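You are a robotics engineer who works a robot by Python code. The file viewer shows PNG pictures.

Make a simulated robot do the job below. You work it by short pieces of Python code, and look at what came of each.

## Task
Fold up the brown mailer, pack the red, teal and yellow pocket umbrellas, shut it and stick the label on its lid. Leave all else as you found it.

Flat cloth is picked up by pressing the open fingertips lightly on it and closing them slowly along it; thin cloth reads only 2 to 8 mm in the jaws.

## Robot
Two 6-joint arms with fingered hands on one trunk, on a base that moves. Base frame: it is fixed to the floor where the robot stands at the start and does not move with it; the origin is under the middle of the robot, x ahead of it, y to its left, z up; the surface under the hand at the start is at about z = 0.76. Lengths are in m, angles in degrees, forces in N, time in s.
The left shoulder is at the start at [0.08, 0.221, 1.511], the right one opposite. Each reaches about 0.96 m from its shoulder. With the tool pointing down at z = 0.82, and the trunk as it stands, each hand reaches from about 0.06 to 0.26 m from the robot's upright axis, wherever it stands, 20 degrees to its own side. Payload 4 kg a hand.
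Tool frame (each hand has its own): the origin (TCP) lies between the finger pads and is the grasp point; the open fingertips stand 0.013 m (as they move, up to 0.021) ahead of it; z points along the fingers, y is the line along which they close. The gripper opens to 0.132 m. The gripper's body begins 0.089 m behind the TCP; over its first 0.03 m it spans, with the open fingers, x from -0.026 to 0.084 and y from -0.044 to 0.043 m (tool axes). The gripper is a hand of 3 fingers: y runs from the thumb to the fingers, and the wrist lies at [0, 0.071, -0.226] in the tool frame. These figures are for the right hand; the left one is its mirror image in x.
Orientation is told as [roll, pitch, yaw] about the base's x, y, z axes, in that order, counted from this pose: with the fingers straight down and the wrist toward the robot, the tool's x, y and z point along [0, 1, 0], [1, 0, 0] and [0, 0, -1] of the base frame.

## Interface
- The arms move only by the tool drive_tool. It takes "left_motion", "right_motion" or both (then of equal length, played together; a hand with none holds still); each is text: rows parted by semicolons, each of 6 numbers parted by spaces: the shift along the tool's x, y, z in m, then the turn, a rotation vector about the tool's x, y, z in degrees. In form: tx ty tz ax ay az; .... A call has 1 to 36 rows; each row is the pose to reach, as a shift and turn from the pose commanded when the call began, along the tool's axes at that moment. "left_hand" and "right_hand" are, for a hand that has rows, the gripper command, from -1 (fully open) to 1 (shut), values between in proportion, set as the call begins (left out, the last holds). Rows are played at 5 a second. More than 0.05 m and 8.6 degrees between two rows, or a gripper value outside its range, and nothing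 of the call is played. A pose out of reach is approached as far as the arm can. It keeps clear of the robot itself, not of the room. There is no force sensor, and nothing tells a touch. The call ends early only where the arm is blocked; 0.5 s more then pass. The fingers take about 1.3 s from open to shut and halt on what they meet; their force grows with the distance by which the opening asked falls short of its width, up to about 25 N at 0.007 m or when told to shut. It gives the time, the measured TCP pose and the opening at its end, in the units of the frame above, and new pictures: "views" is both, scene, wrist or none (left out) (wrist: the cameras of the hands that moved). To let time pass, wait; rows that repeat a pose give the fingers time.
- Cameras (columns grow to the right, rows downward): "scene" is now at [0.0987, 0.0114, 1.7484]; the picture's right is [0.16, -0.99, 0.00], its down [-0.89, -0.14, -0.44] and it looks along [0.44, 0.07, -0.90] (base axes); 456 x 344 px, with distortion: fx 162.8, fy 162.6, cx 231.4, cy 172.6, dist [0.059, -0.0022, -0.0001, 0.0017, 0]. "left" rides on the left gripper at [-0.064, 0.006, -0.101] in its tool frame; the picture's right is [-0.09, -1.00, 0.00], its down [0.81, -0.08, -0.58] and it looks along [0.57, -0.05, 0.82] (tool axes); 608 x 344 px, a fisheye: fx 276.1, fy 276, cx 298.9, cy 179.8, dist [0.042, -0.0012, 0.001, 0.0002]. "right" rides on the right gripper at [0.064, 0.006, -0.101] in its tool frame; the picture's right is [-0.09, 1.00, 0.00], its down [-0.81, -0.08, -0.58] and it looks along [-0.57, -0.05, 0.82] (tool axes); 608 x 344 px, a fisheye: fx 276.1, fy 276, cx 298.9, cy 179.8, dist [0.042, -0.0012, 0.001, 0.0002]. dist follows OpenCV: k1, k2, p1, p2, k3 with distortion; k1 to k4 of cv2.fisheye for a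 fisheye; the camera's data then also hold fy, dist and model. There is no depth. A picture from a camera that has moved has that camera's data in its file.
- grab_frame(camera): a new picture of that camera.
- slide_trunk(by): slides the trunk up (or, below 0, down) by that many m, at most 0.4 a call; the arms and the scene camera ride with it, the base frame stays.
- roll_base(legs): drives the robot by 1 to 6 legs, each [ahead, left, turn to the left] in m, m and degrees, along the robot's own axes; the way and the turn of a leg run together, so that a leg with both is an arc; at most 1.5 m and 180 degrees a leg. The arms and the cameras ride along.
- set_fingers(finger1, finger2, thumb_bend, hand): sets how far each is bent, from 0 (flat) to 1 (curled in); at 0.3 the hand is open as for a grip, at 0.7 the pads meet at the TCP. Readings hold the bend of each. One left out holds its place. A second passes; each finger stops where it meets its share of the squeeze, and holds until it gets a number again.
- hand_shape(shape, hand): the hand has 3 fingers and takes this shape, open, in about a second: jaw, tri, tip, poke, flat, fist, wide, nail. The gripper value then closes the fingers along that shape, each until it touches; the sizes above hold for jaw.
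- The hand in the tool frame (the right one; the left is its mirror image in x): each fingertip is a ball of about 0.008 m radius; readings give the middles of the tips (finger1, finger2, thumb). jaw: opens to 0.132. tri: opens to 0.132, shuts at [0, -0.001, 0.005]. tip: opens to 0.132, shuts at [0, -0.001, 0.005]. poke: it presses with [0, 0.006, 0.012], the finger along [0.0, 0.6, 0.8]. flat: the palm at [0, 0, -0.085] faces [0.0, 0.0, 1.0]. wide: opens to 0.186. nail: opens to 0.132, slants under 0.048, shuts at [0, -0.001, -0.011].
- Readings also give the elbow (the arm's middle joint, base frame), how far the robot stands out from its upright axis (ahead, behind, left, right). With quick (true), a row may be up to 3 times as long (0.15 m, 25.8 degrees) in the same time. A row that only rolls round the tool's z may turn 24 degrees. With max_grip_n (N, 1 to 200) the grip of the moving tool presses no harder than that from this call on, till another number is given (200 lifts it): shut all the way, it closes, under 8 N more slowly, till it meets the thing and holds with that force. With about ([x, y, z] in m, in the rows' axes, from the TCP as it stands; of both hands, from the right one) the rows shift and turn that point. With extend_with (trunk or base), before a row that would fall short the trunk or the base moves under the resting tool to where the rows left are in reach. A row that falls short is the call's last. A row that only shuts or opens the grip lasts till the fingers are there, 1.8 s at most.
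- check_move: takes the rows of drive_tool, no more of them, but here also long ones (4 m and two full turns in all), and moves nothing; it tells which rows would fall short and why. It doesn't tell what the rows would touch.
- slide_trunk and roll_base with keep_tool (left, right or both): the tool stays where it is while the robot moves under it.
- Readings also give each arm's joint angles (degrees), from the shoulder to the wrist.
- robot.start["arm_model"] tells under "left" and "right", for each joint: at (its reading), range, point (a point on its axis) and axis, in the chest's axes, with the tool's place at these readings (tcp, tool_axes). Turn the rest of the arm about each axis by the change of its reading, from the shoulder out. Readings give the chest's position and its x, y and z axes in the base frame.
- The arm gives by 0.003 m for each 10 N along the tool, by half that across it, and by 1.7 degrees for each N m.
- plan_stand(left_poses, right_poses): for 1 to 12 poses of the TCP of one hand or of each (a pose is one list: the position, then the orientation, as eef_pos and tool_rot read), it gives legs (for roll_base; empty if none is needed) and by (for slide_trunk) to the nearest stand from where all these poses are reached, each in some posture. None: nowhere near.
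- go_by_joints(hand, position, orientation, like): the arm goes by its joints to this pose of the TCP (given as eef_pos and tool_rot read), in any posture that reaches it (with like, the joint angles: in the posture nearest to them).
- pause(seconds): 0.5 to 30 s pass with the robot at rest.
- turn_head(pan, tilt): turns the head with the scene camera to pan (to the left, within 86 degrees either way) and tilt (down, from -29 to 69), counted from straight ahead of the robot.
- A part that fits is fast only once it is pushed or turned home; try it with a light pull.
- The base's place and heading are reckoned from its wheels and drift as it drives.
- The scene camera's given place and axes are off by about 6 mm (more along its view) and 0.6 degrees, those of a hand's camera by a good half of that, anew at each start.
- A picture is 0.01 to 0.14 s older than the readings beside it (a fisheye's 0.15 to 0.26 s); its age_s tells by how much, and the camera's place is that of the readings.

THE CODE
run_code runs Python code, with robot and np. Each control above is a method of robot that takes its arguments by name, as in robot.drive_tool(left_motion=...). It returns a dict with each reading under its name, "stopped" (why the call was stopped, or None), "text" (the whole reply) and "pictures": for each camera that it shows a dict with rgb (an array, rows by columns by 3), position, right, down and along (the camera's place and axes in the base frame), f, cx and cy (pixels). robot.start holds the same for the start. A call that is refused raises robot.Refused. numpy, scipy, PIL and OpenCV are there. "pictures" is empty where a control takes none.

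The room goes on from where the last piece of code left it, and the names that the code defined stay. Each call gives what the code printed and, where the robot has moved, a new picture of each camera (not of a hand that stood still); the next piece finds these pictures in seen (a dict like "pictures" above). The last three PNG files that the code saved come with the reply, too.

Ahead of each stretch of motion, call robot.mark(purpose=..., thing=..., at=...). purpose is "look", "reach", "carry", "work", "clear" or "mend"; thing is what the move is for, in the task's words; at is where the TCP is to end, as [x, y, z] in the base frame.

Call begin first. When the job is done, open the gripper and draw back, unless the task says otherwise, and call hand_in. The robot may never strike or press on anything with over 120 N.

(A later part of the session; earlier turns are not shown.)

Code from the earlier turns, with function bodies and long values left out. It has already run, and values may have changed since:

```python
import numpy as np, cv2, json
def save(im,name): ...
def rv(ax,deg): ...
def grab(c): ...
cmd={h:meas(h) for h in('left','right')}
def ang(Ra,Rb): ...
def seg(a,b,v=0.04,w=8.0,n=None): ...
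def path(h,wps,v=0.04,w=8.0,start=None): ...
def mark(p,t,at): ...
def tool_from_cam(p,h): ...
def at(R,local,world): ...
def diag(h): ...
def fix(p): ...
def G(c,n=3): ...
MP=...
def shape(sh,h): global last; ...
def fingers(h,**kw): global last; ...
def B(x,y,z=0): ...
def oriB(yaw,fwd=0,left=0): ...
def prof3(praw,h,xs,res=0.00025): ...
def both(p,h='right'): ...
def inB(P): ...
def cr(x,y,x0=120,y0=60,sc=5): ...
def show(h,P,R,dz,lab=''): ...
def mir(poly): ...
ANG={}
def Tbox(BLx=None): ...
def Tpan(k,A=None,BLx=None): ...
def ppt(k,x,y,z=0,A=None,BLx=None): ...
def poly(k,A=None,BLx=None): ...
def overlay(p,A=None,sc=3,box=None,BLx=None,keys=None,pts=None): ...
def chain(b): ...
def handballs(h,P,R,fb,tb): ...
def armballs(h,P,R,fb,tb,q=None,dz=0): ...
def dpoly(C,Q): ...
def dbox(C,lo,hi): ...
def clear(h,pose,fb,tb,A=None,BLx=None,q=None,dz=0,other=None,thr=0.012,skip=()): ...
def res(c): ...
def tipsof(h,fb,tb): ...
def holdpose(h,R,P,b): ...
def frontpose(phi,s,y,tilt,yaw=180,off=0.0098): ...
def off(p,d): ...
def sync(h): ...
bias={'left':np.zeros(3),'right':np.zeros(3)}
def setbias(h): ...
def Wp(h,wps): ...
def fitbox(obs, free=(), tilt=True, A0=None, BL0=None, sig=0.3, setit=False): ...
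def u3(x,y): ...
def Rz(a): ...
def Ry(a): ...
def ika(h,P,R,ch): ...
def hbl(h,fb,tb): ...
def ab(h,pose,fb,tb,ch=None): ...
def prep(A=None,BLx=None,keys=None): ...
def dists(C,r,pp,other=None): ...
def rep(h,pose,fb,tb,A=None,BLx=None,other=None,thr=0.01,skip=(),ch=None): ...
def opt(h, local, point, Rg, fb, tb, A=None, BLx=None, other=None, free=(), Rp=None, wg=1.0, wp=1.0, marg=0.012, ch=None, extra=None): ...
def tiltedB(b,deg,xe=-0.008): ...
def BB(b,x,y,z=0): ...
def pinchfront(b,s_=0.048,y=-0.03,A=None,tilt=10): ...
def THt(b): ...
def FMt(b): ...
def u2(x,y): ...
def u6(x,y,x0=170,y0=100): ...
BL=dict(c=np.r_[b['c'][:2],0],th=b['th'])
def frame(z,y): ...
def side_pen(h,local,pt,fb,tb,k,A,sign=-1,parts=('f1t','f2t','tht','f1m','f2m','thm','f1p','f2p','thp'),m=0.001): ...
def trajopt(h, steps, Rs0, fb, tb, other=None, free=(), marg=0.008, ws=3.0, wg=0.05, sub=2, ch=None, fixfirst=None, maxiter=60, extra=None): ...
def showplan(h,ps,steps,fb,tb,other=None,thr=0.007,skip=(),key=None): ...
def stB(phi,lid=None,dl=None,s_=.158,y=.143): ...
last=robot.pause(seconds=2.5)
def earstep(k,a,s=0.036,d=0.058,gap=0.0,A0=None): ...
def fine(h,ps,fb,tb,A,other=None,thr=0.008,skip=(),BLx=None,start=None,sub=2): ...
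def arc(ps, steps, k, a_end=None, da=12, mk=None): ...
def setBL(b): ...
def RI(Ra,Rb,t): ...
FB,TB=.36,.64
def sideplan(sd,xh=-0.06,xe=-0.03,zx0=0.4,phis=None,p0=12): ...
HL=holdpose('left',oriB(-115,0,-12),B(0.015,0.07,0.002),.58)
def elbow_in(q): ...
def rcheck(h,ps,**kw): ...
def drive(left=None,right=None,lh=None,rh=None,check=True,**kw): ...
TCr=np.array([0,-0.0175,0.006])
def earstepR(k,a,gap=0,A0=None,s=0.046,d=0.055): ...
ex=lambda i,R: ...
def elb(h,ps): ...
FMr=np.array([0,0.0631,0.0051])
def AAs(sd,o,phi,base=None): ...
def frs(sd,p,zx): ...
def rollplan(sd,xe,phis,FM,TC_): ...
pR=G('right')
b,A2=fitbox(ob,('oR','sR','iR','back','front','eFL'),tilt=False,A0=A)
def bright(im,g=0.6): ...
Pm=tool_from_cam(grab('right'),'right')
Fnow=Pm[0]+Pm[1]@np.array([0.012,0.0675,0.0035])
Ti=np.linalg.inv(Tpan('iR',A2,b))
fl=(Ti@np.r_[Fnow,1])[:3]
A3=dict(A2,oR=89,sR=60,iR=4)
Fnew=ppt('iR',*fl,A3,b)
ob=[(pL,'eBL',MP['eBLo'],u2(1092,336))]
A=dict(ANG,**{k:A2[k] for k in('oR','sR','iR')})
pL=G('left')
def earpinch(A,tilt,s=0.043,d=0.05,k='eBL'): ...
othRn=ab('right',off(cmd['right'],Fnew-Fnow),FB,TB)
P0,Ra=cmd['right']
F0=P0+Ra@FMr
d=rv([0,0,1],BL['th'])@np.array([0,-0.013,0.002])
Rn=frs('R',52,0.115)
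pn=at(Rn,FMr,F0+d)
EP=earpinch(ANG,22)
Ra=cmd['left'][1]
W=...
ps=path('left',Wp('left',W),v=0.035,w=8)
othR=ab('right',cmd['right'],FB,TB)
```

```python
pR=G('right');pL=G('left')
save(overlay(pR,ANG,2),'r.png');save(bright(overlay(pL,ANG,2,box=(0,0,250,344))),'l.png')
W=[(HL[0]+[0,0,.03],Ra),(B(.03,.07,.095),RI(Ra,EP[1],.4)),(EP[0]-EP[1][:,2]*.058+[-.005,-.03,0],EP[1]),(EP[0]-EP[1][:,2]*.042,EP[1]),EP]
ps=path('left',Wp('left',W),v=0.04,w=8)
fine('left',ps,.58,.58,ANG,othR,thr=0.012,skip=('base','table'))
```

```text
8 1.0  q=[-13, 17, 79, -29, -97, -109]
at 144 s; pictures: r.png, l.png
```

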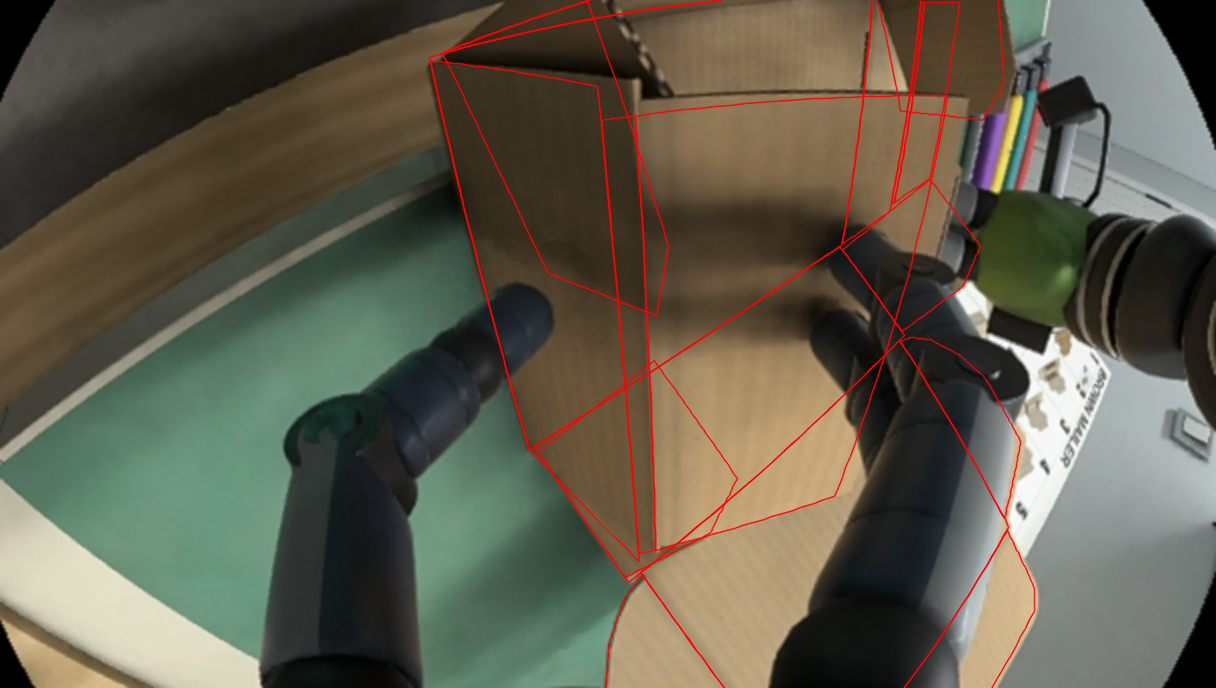

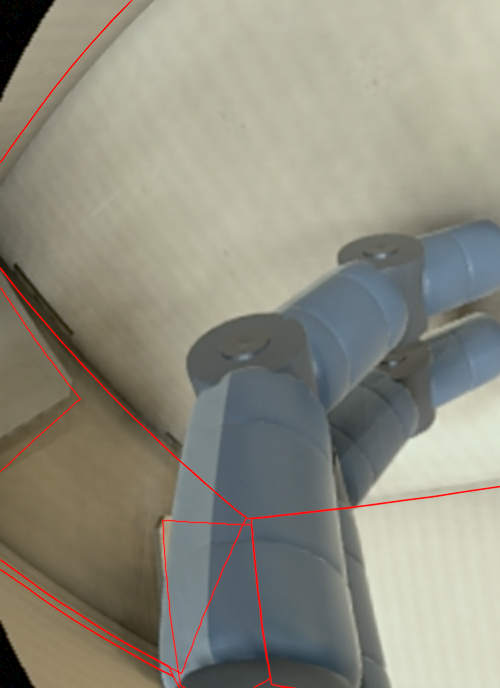

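```python
mark('reach','back-left ear, to hold the back wall upright',EP[0])
drive(left=ps[:-1]); diag('left')
pL=G('left');pR=G('right');pS=G('scene')
save(overlay(pL,ANG,2,keys=['eBL','eFL','back','base','lid']),'l.png');save(overlay(pS,ANG,6,box=(180,100,320,220)),'s.png')
```

```text
left P=[0.1396 0.1608 0.8523] dP=[0.9 0.6 3.1] dR=0.2 gap=0.0402 bend=[0.58, 0.58, 0.58] q=[ -12.   17.   83.  -29. -101. -112.]
left cmd [0.1387 0.1601 0.8492] read [0.9 0.6 3.1] cam [ 2.4 -0.3  1.6] fk [ 0.2 -0.4  3.3] tips [[-0.012, 0.0277, 0.0046], [0.0116, 0.0283, 0.0051], [-0.0008, -0.029, 0.0039]] chest [-0.3874  0.0045  1.41  ]
at 147 s; pictures: scene, left, l.png, s.png
```

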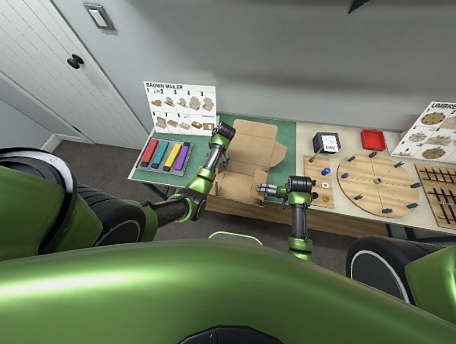

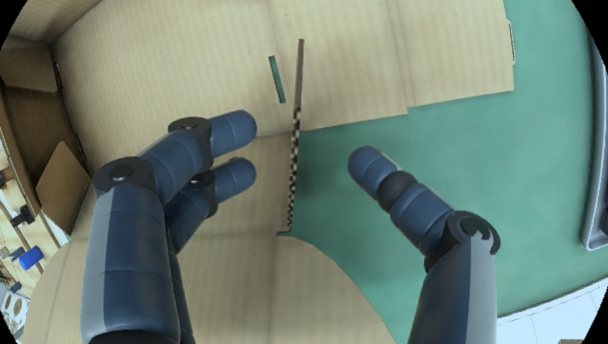

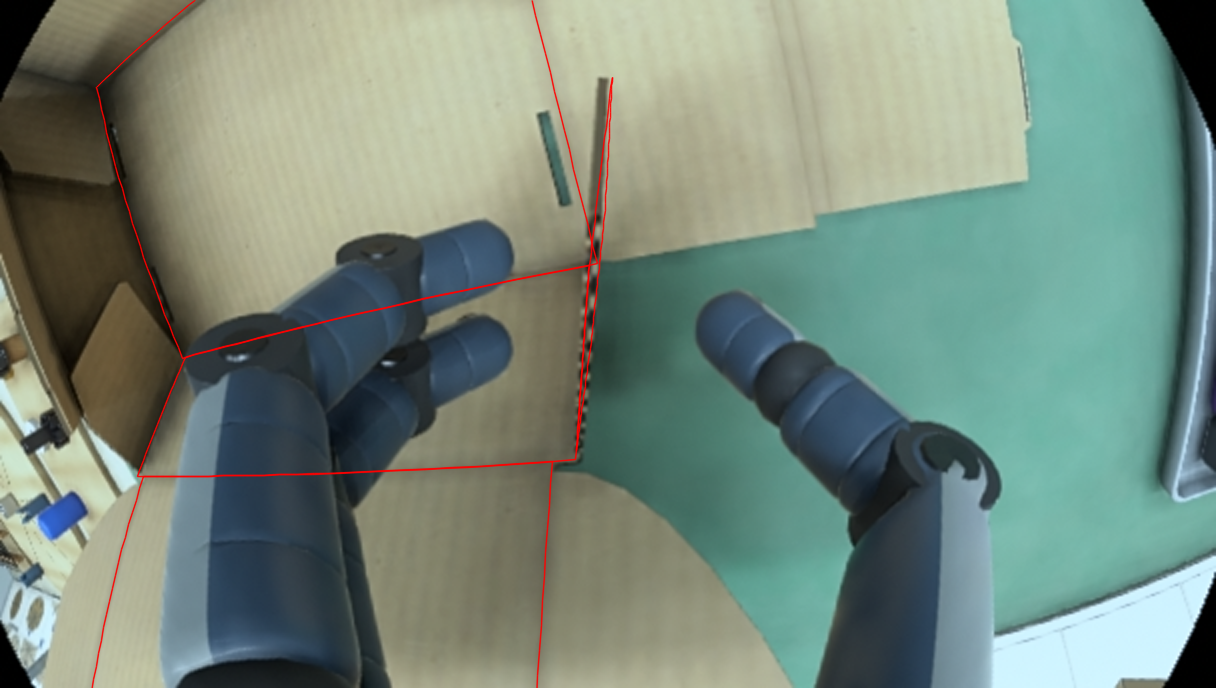

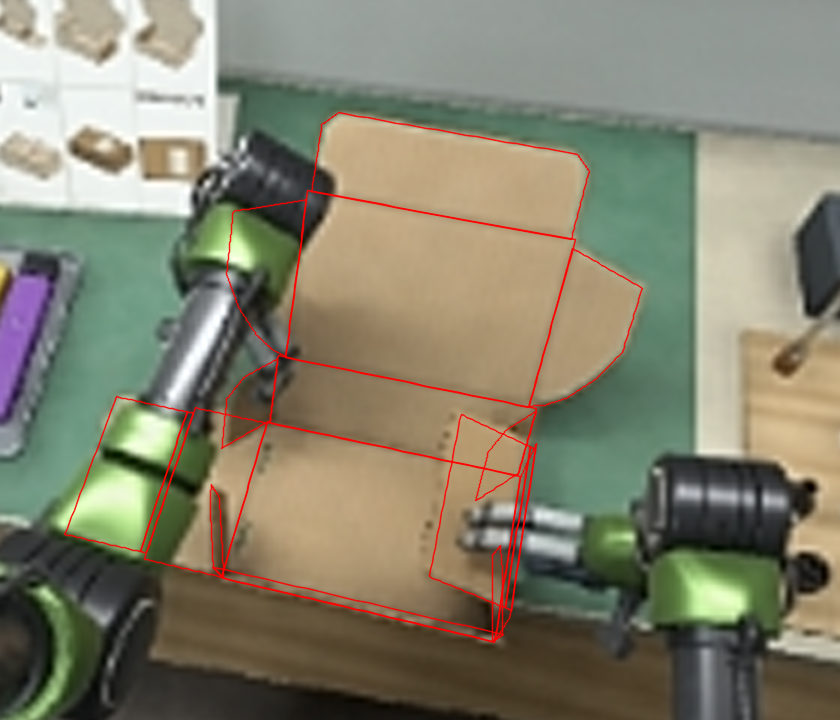

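```python
bias['left']=np.array([.0015,.0005,.0015])
EPw=Wp('left',[EP])[0]
drive(left=seg(cmd['left'],EPw,v=0.015))
drive(left=[EPw],lh=1.0)
print(last['left_fingertips'])
ps=Wp('left',[earpinch(dict(ANG,back=a),22) for a in np.linspace(56,91,7)[1:]])
ps.append(off(ps[-1],[0,0,-0.003]))
d=rv([0,0,1],BL['th'])@np.array([0,-0.006,0.0])
mark('work','hold the back wall upright by its ear',ps[-1][0])
drive(left=ps,right=seg(cmd['right'],off(cmd['right'],d),n=4)); diag('left')
A=dict(ANG,back=90,eBR=90,eFR=92)
pL=G('left');pR=G('right');pS=G('scene')
save(bright(overlay(pL,A,2),.8),'l.png');save(overlay(pR,A,2),'r.png');save(overlay(pS,A,6,box=(180,100,320,220)),'s.png')
```

```text
left P=[0.1306 0.1555 0.8284] dP=[-0.5 -0.4  1.4] dR=0.2 gap=0.0402 bend=[0.58, 0.58, 0.58] q=[ -13.   16.   81.  -29.  -98. -109.]
left P=[0.1308 0.156  0.8283] dP=[-0.3  0.1  1.3] dR=0.2 gap=0.0002 bend=[0.7, 0.7, 0.72] q=[ -13.   16.   81.  -29.  -98. -109.]
[[-0.0123, 0.0082, 0.0058], [0.0119, 0.0068, 0.0053], [-0.0002, -0.0059, 0.0025]]
left P=[0.0944 0.1577 0.8089] dP=[-1.2 -0.8  4.1] dR=0.3 gap=0.0002 bend=[0.7, 0.71, 0.72] q=[-18. -11. 104. -39. -68. -85.]
right P=[ 0.0084 -0.1286  0.834 ] dP=[ 2.4 -0.2  0.2] dR=0.0 gap=0.0650 bend=[0.37, 0.36, 0.68] q=[ -1. -15. 114.  -3. -94. -81.]
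left cmd [0.0956 0.1585 0.8048] read [-1.2 -0.8  4.1] cam [-1.6 -0.8  1.4] fk [-2.4 -1.6  4.8] tips [[-0.012, 0.0085, 0.0046], [0.0119, 0.0068, 0.0053], [-0.0002, -0.0059, 0.0025]] chest [-0.3892  0.0028  1.4093]
at 152 s; pictures: scene, right, left, l.png, r.png, s.png
```

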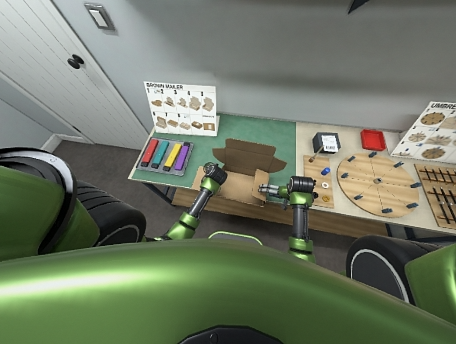

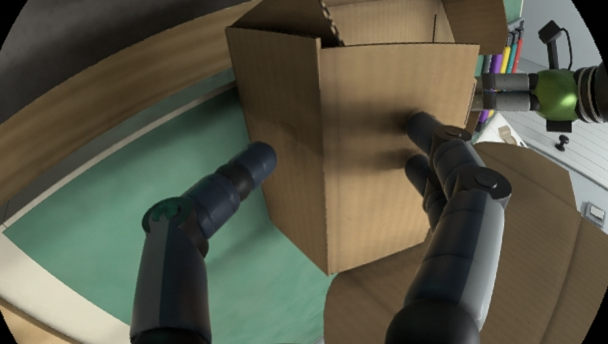

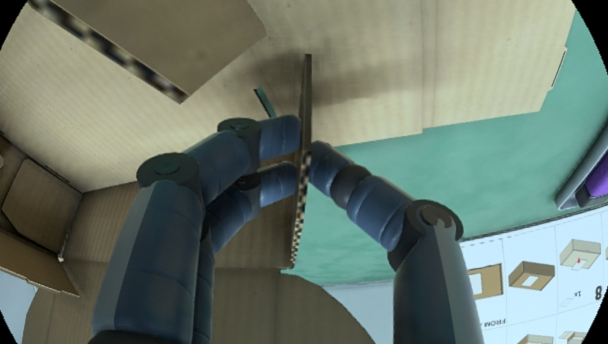

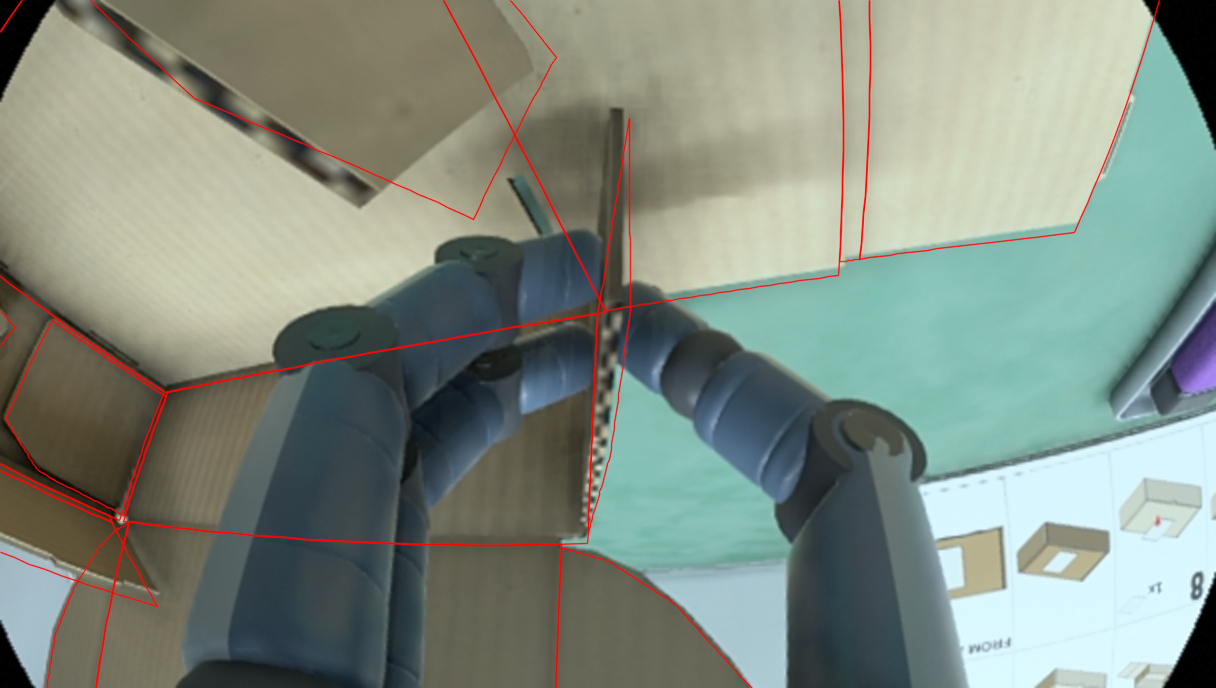

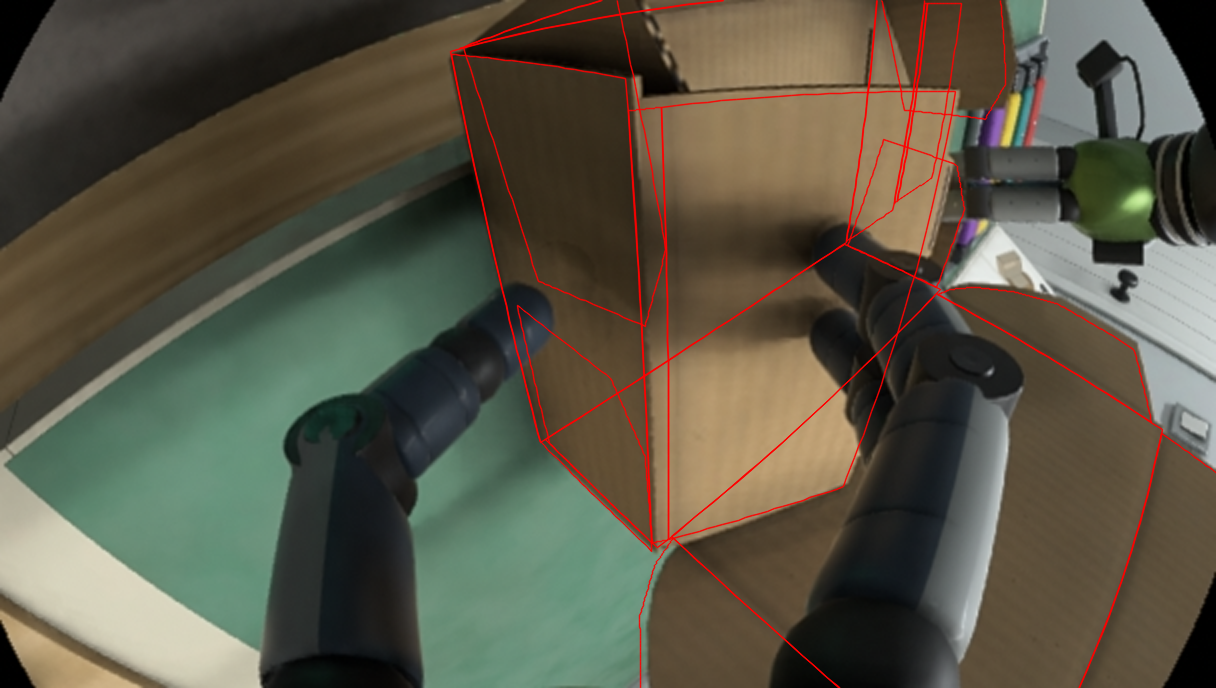

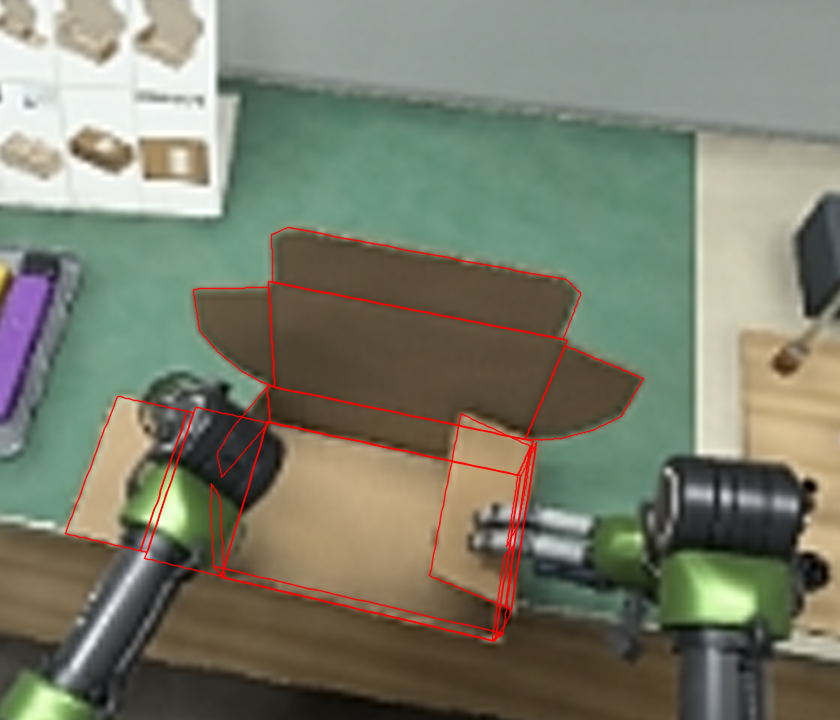

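```python
ANG.update(back=90,eBR=90,eFR=95,eFL=79,front=82); setbias('right')
def AAs(sd,o,phi,base=None):
    A=dict(base or ANG); A['o'+sd]=o; s1=min(phi*0.94,95); A['s'+sd]=s1; A['i'+sd]=phi-s1
    t=np.clip((o-40)/50,0,1)
    for k in('eB'+sd,'eF'+sd): A[k]=A.get(k,0)*(1-t)+90*t
    return A
Fn=cmd['right'][0]+bias['right']+cmd['right'][1]@FMr
print((np.linalg.inv(Tpan('iR',AAs('R',90.5,63)))@np.r_[Fn,1]).round(4))
def rollplan(sd,xe,phis,FM,TC_,rfs,tus):
    sg=-1 if sd=='R' else 1; out=[]; sep=np.linalg.norm(FM-TC_)
    for phi,rf,tu in zip(phis,rfs,tus):
        A=AAs(sd,90,phi)
        F=ppt('i'+sd,xe,sg*(0.2145+rf),-0.0095,A); fu=0.131-sg*inB(F)[1]; p=np.degrees(np.arcsin(np.clip((fu-tu)/sep,-1,1)))
        out.append((at(frs(sd,p,0.12*min(1,phi/80)),FM,F),A))
    return out
RP=rollplan('R',-0.03,[72,81,90,99,108,117],FMr,TCr,[.053,.055,.057,.059,.061,.063],[-.012,-.0105,-.0095,-.009,-.009,-.009])
othL=ab('left',cmd['left'],.7,.7)
for p,A in RP: print(round(A['sR']+A['iR']),'F',inB(p[0]+p[1]@FMr).round(3),'T',inB(p[0]+p[1]@TCr).round(3),'pitch %.0f'%np.degrees(np.arcsin(-p[1][2,2])),rep('right',p,FB,TB,A,None,othL,0.006))
```

```text
bias right [ 2.1 -0.1  2. ]
[-0.0293 -0.257  -0.0101  1.    ]
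72 F [-0.03  -0.078  0.105] T [-0.03  -0.142  0.057] pitch 54 iR:f1t=1 iR:f2t=3 oR:tht=4 q=[-5, -14, 114, -5, -96, -77]
81 F [-0.03  -0.072  0.097] T [-0.03  -0.141  0.055] pitch 59 eFR:tht=6 iR:f1t=1 iR:f2t=3 oR:tht=3 q=[-10, -13, 114, -11, -98, -73]
90 F [-0.03  -0.068  0.087] T [-0.03  -0.14   0.052] pitch 64 eFR:tht=5 iR:f1t=1 iR:f2t=3 oR:tht=2 q=[-14, -12, 113, -16, -100, -70]
99 F [-0.03  -0.065  0.077] T [-0.03  -0.14   0.047] pitch 68 eFR:tht=4 iR:f1t=1 iR:f2t=3 oR:tht=1 q=[-17, -11, 111, -20, -102, -68]
108 F [-0.03  -0.064  0.067] T [-0.03 -0.14  0.04] pitch 70 eFR:tht=5 iR:f1t=1 iR:f2t=3 oR:tht=2 q=[-19, -11, 110, -22, -102, -66]
117 F [-0.03  -0.064  0.056] T [-0.03  -0.14   0.028] pitch 69 eFR:tht=4 iR:f1t=1 iR:f2t=3 oR:tht=1 q=[-19, -11, 108, -21, -100, -66]
at 152 s; pictures: none, as the robot has not moved
```

```python
mark('work','roll the right inner wall over',RP[4][0][0])
drive(right=path('right',Wp('right',[s_[0] for s_ in RP[:5]]),v=0.03)); diag('right')
A=RP[4][1]
pR=G('right');pS=G('scene');pL=G('left')
save(overlay(pR,A,2,keys=['oR','sR','iR','front','eFR','back']),'r.png');save(bright(overlay(pL,A,4,box=(0,100,200,344),keys=['oR','iR','base']),.7),'l.png')
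```

```text
right P=[ 0.0078 -0.1108  0.8188] dP=[ 1.  -1.5  7. ] dR=1.3 gap=0.0675 bend=[0.36, 0.36, 0.68] q=[ -18.  -12.  111.  -21. -102.  -68.]
right cmd [ 0.0068 -0.1094  0.8118] read [ 1.  -1.5  7. ] cam [3.1 0.3 8.1] fk [-0.2 -1.8  7.2] tips [[0.012, 0.0637, 0.0039], [-0.0121, 0.0654, 0.0052], [0.0001, -0.0175, 0.0073]] chest [-0.3901  0.0041  1.4104]
at 153 s; pictures: scene, right, r.png, l.png
```

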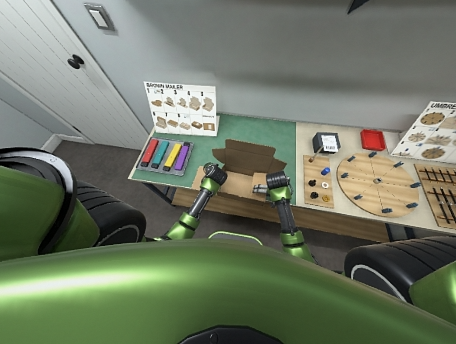

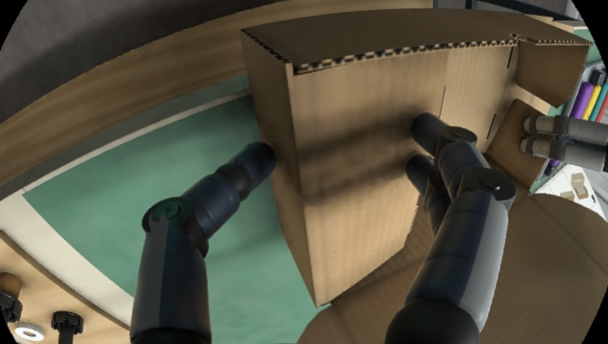

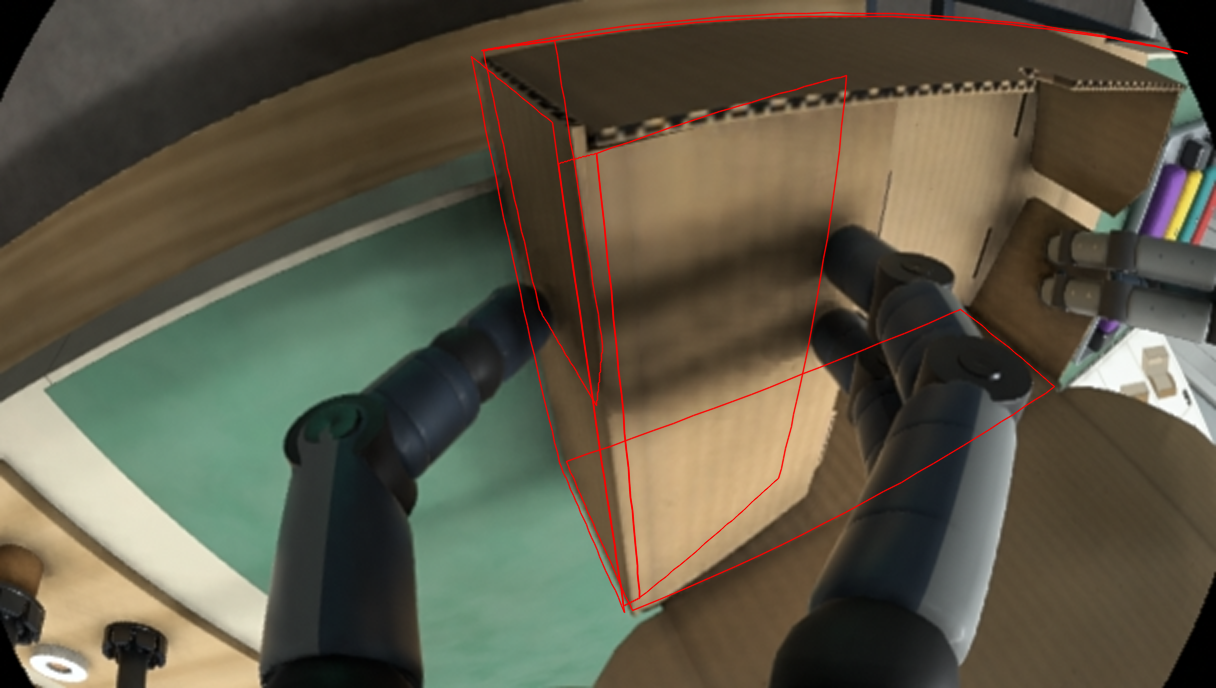

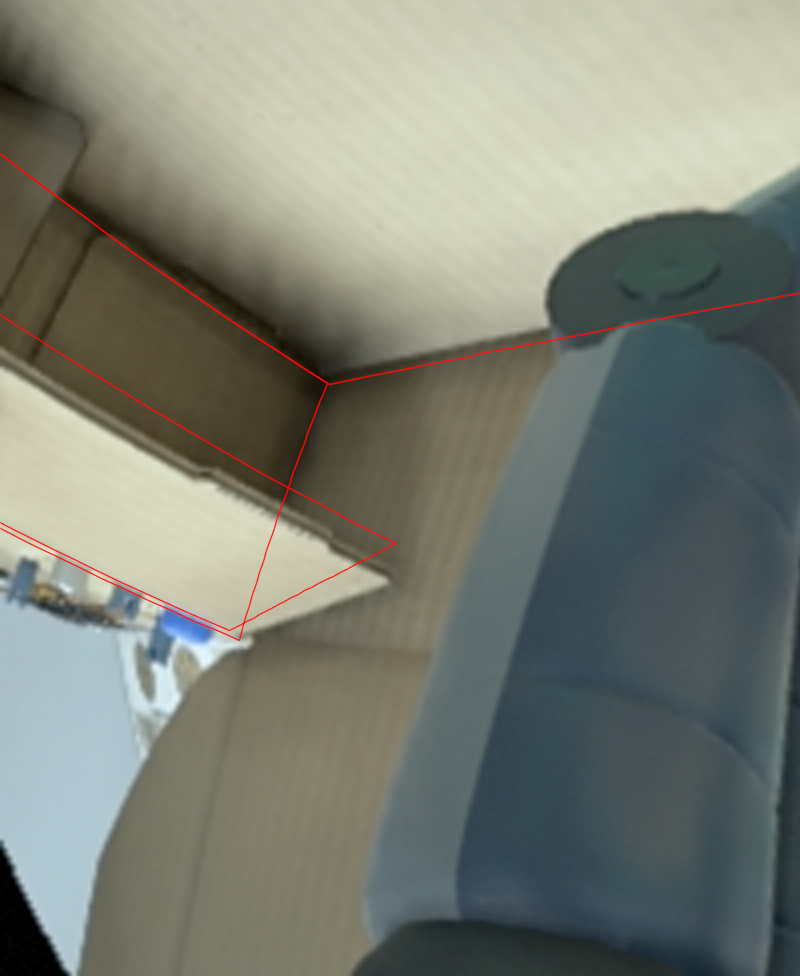

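```python
def u4(x,y,x0=0,y0=0,sc=4): return ((x+.5)/sc-.5+x0,(y+.5)/sc-.5+y0)
ob=[(pR,'base',(-.085,-.131),u2(482,58)),(pR,'oR',(-.085,-.208),u2(576,126)),(pR,'iR',(.081,-.291),u2(806,495)),(pR,'oR',(.085,-.208),u2(634,614)),(pR,'base',(.085,-.131),u2(565,470)),(pR,'back',(.163,.128),u2(1057,387)),(pR,'front',(-.163,.128),u2(1183,86)),(pR,'base',MP['sBLr'],u2(976,277)),(pR,'base',MP['sFLr'],u2(1017,136)),
(pL,'iR',(.081,-.291),u4(390,578,0,100)),(pL,'eFR',(-.089,-.207),u4(88,122,0,100)),(pL,'base',(.086,-.128),u4(330,378,0,100)),(pL,'back',(.163,-.128),u4(245,640,0,100))]
b,A2=fitbox(ob,('oR','sR','iR','back','front','eFR'),tilt=False,A0=A)
save(bright(cv2.resize(pR['rgb'][10:130,230:470],None,fx=5,fy=5,interpolation=cv2.INTER_CUBIC)),'r.png')
save(bright(overlay(pL,A2,4,box=(0,100,200,344),keys=['oR','iR','eFR','eBR'],BLx=b),.7),'l.png')
Ti=np.linalg.inv(Tpan('iR',A2,b))
for xy in[(-.16,-.128),(-.158,-.182),(-.1435,-.207),(-.089,-.207)]:
    P=ppt('eFR',*xy,0,A2,b); print(xy,inB(P).round(4),(Ti@np.r_[P,1])[:3].round(4))
```

```text
c [0.0486 0.0153 0.0018] th -4.0 tilt [0. 0.] {'oR': 90.6, 'sR': 86.1, 'iR': 15.6, 'back': 90.6, 'front': 93.2, 'eFR': 123.8} res [1.  1.2 2.5 0.5 3.3 1.2 1.2 1.6 1.4 3.8 1.4 2.6 2. ]
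(-0.16, -0.128) [-0.0815 -0.1259  0.0757] [-0.0819 -0.211   0.0043]
(-0.158, -0.182) [-0.0369 -0.0957  0.0712] [-0.0372 -0.2413  0.0023]
(-0.1435, -0.207) [-0.017  -0.0818  0.0556] [-0.0173 -0.2583  0.0146]
(-0.089, -0.207) [-0.0201 -0.0818  0.0012] [-0.0203 -0.2699  0.0677]
at 153 s; pictures: r.png, l.png
```

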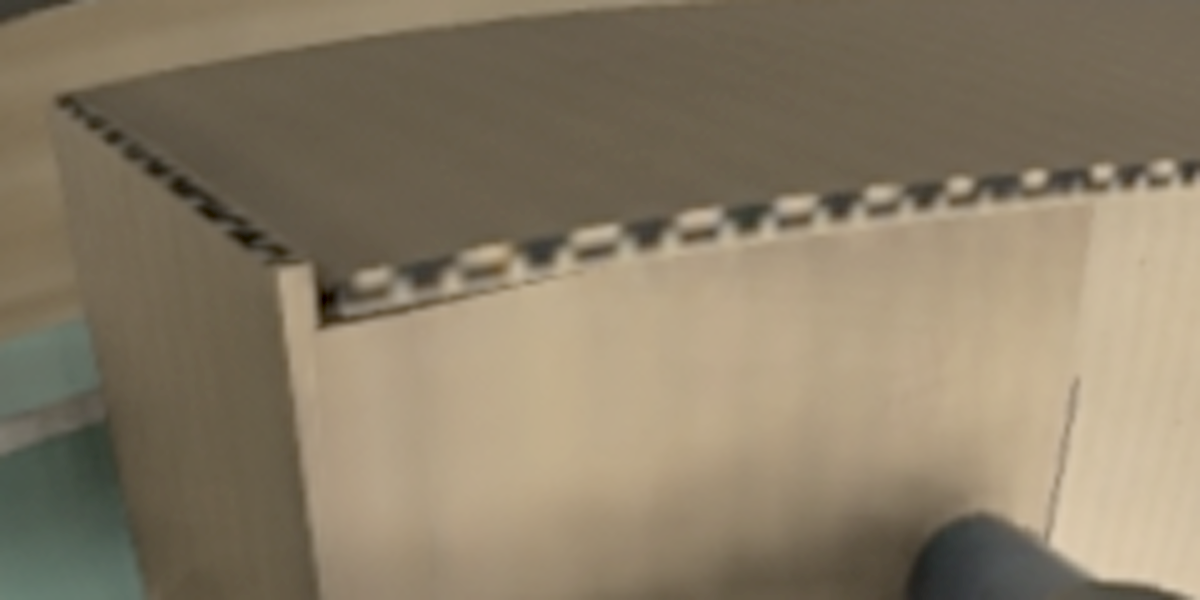

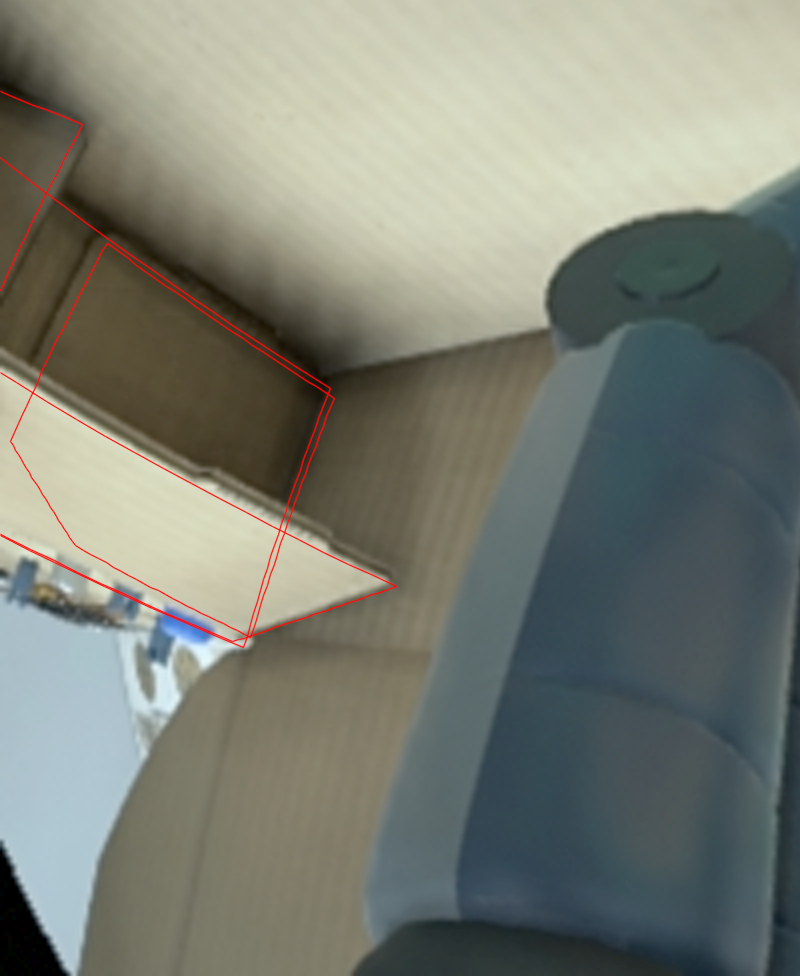

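```python
ANG.update(oR=90.5,sR=86,iR=15,back=88,front=92,eFR=124,eBR=90,eFL=78,eBL=67); BL['c'][:2]=[0.0485,0.0142]; BL['th']=-4.1
def earpinchF(A,tilt,s=0.043,d=0.05,k='eFL'):
    T=Tpan(k,A); n=T[:3,2]; up_=-T[:3,0]; out=T[:3,1]
    z=-up_*np.cos(np.radians(tilt))+out*np.sin(np.radians(tilt)); R=np.stack([np.cross(n,z),n,z],1)
    return at(R,[0,0,.005],ppt(k,-.086-s,.128+d,-0.001,A))
pL=G('left'); save(overlay(pL,ANG,2,keys=['eFL','eBL','front']),'l.png')
EF=earpinchF(ANG,8); print(inB(EF[0]),EF[1][:,1].round(2),EF[1][:,2].round(2),ang(EF[1],cmd['left'][1]))
Ra=cmd['left'][1]
W=[(B(.01,.15,.05),RI(Ra,EF[1],.45)),(B(-.015,.146,.05),RI(Ra,EF[1],.8)),EF]
ps=path('left',Wp('left',W),v=0.03,w=8)
othR=ab('right',cmd['right'],FB,TB)
fine('left',ps,.53,.53,ANG,othR,thr=0.014); elb('left',ps)
```

```text
[-0.03633696  0.13922905  0.0462463 ] [ 0.14 -0.99 -0.01] [ 0.1   0.02 -0.99] 38.92921459054581
5 1.0  q=[-25, -4, 100, -39, -111, -65]
[(0.054, 0.228), (0.06, 0.226), (0.067, 0.224), (0.074, 0.221), (0.082, 0.217), (0.086, 0.215)]
at 153 s; pictures: l.png
```

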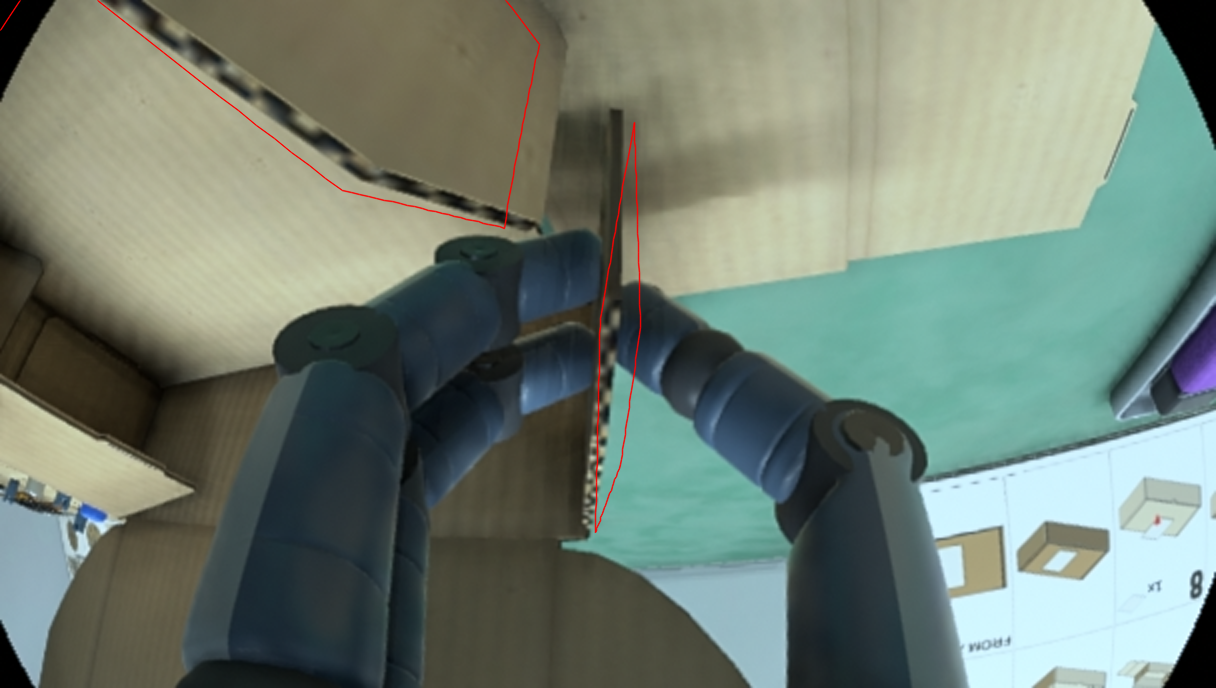

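```python
ANG['eFL']=74
EF=earpinchF(ANG,16); EF=(EF[0],rv([0,0,1],-5)@EF[1]); print(rep('left',EF,.68,.68,ANG,None,othR,0.015,skip=('eFL',)))
W=[(B(.01,.15,.05),RI(Ra,EF[1],.45)),(B(-.015,.147,.05),RI(Ra,EF[1],.8)),EF]
ps=[off(cmd['left'],[0,0,.003])]*2+path('left',Wp('left',W),v=0.03,w=8)
mark('mend','front-left ear, to hold the front wall upright',EF[0])
drive(left=ps,lh=0.15)
pL=G('left'); save(bright(overlay(pL,ANG,2,keys=['eFL','eBL','front','eFR','iR','back']),.8),'l.png'); diag('left')
```

```text
q=[-27, -9, 104, -42, -105, -59]
left P=[0.0176 0.1569 0.8082] dP=[-1.7 -1.6  1. ] dR=0.4 gap=0.0560 bend=[0.53, 0.53, 0.53] q=[ -28.   -9.  104.  -42. -106.  -58.]
left cmd [0.0194 0.1584 0.8072] read [-1.7 -1.6  1. ] cam [-0.6 -1.2  1.4] fk [-2.6 -1.3  3.1] tips [[-0.0117, 0.0347, 0.0057], [0.0124, 0.0363, 0.005], [0.0002, -0.0368, 0.0037]] chest [-0.3895  0.004   1.4103]
at 155 s; pictures: scene, left, l.png
```

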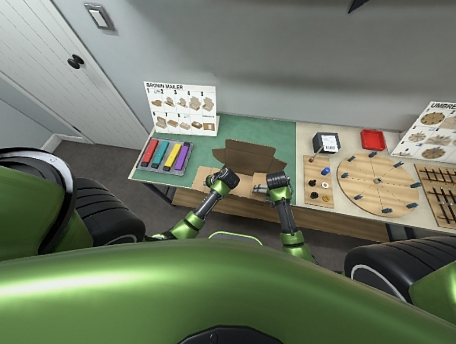

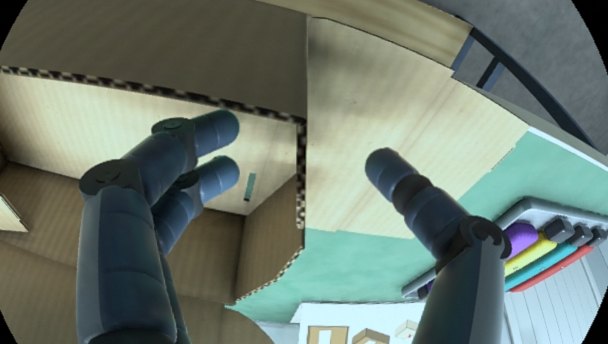

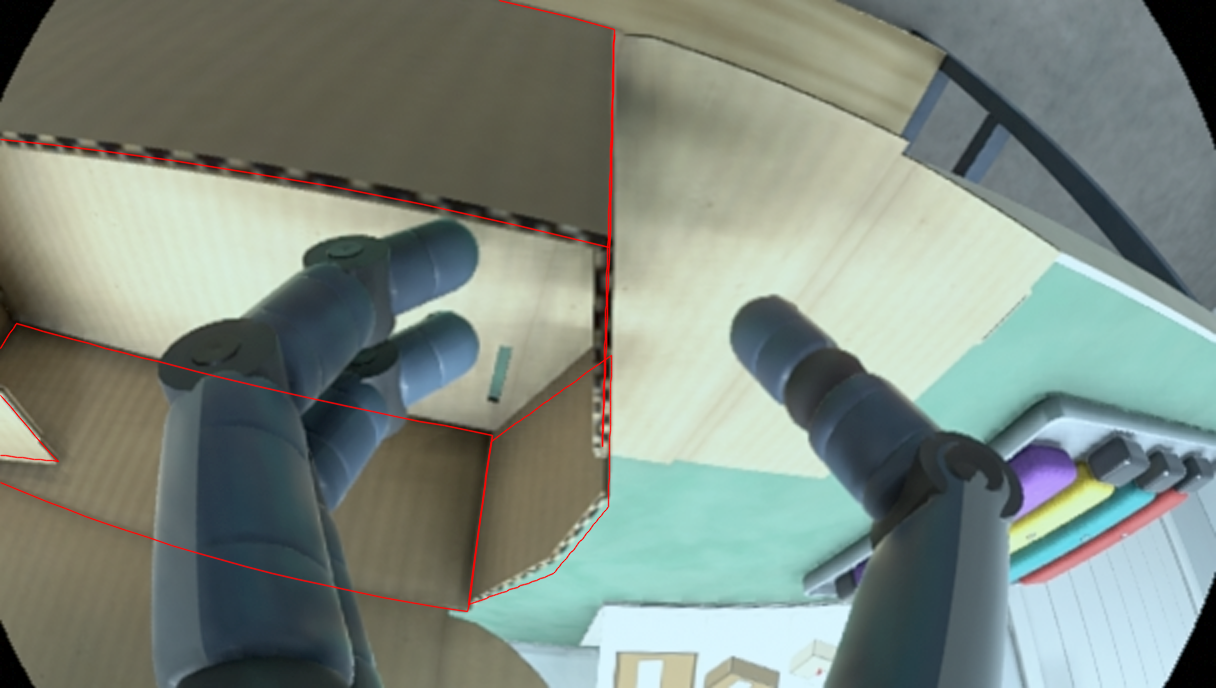

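```python
drive(left=[cmd['left']],lh=1.0)
drive(left=[off(cmd['left'],[0,0,-.004])])
drive(right=seg(cmd['right'],off(Wp('right',[RP[2][0]])[0],[0,0,.001]),n=3)); diag('right')
A=dict(RP[2][1],front=92)
pL=G('left');pR=G('right')
save(bright(overlay(pR,A,2,keys=['oR','sR','iR','front','eFR','back']),.8),'r.png');save(bright(cv2.resize(pR['rgb'][10:130,230:470],None,fx=5,fy=5,interpolation=cv2.INTER_CUBIC)),'r2.png');save(bright(overlay(pL,A,4,box=(0,60,160,300),keys=['oR','iR','eFR','eBR']),.6),'l.png')
```

```text
left P=[0.0187 0.1563 0.8084] dP=[-0.7 -2.1  1.2] dR=0.2 gap=0.0014 bend=[0.71, 0.72, 0.69] q=[ -28.   -9.  104.  -42. -106.  -58.]
left P=[0.0189 0.1572 0.8065] dP=[-0.5 -1.2  3.3] dR=0.5 gap=0.0016 bend=[0.71, 0.72, 0.69] q=[ -28.   -9.  104.  -42. -106.  -58.]
right P=[ 0.0061 -0.1114  0.8269] dP=[-0.5 -0.3  0.5] dR=0.3 gap=0.0662 bend=[0.37, 0.36, 0.68] q=[ -14.  -13.  113.  -16. -100.  -70.]
right cmd [ 0.0066 -0.1111  0.8264] read [-0.5 -0.3  0.5] cam [ 1.1 -1.   1.8] fk [-1.8 -1.3  1.8] tips [[0.012, 0.0638, 0.0066], [-0.0128, 0.0637, 0.006], [0.0001, -0.0175, 0.0073]] chest [-0.3901  0.0043  1.4104]
at 161 s; pictures: scene, right, left, r.png, r2.png, l.png
```

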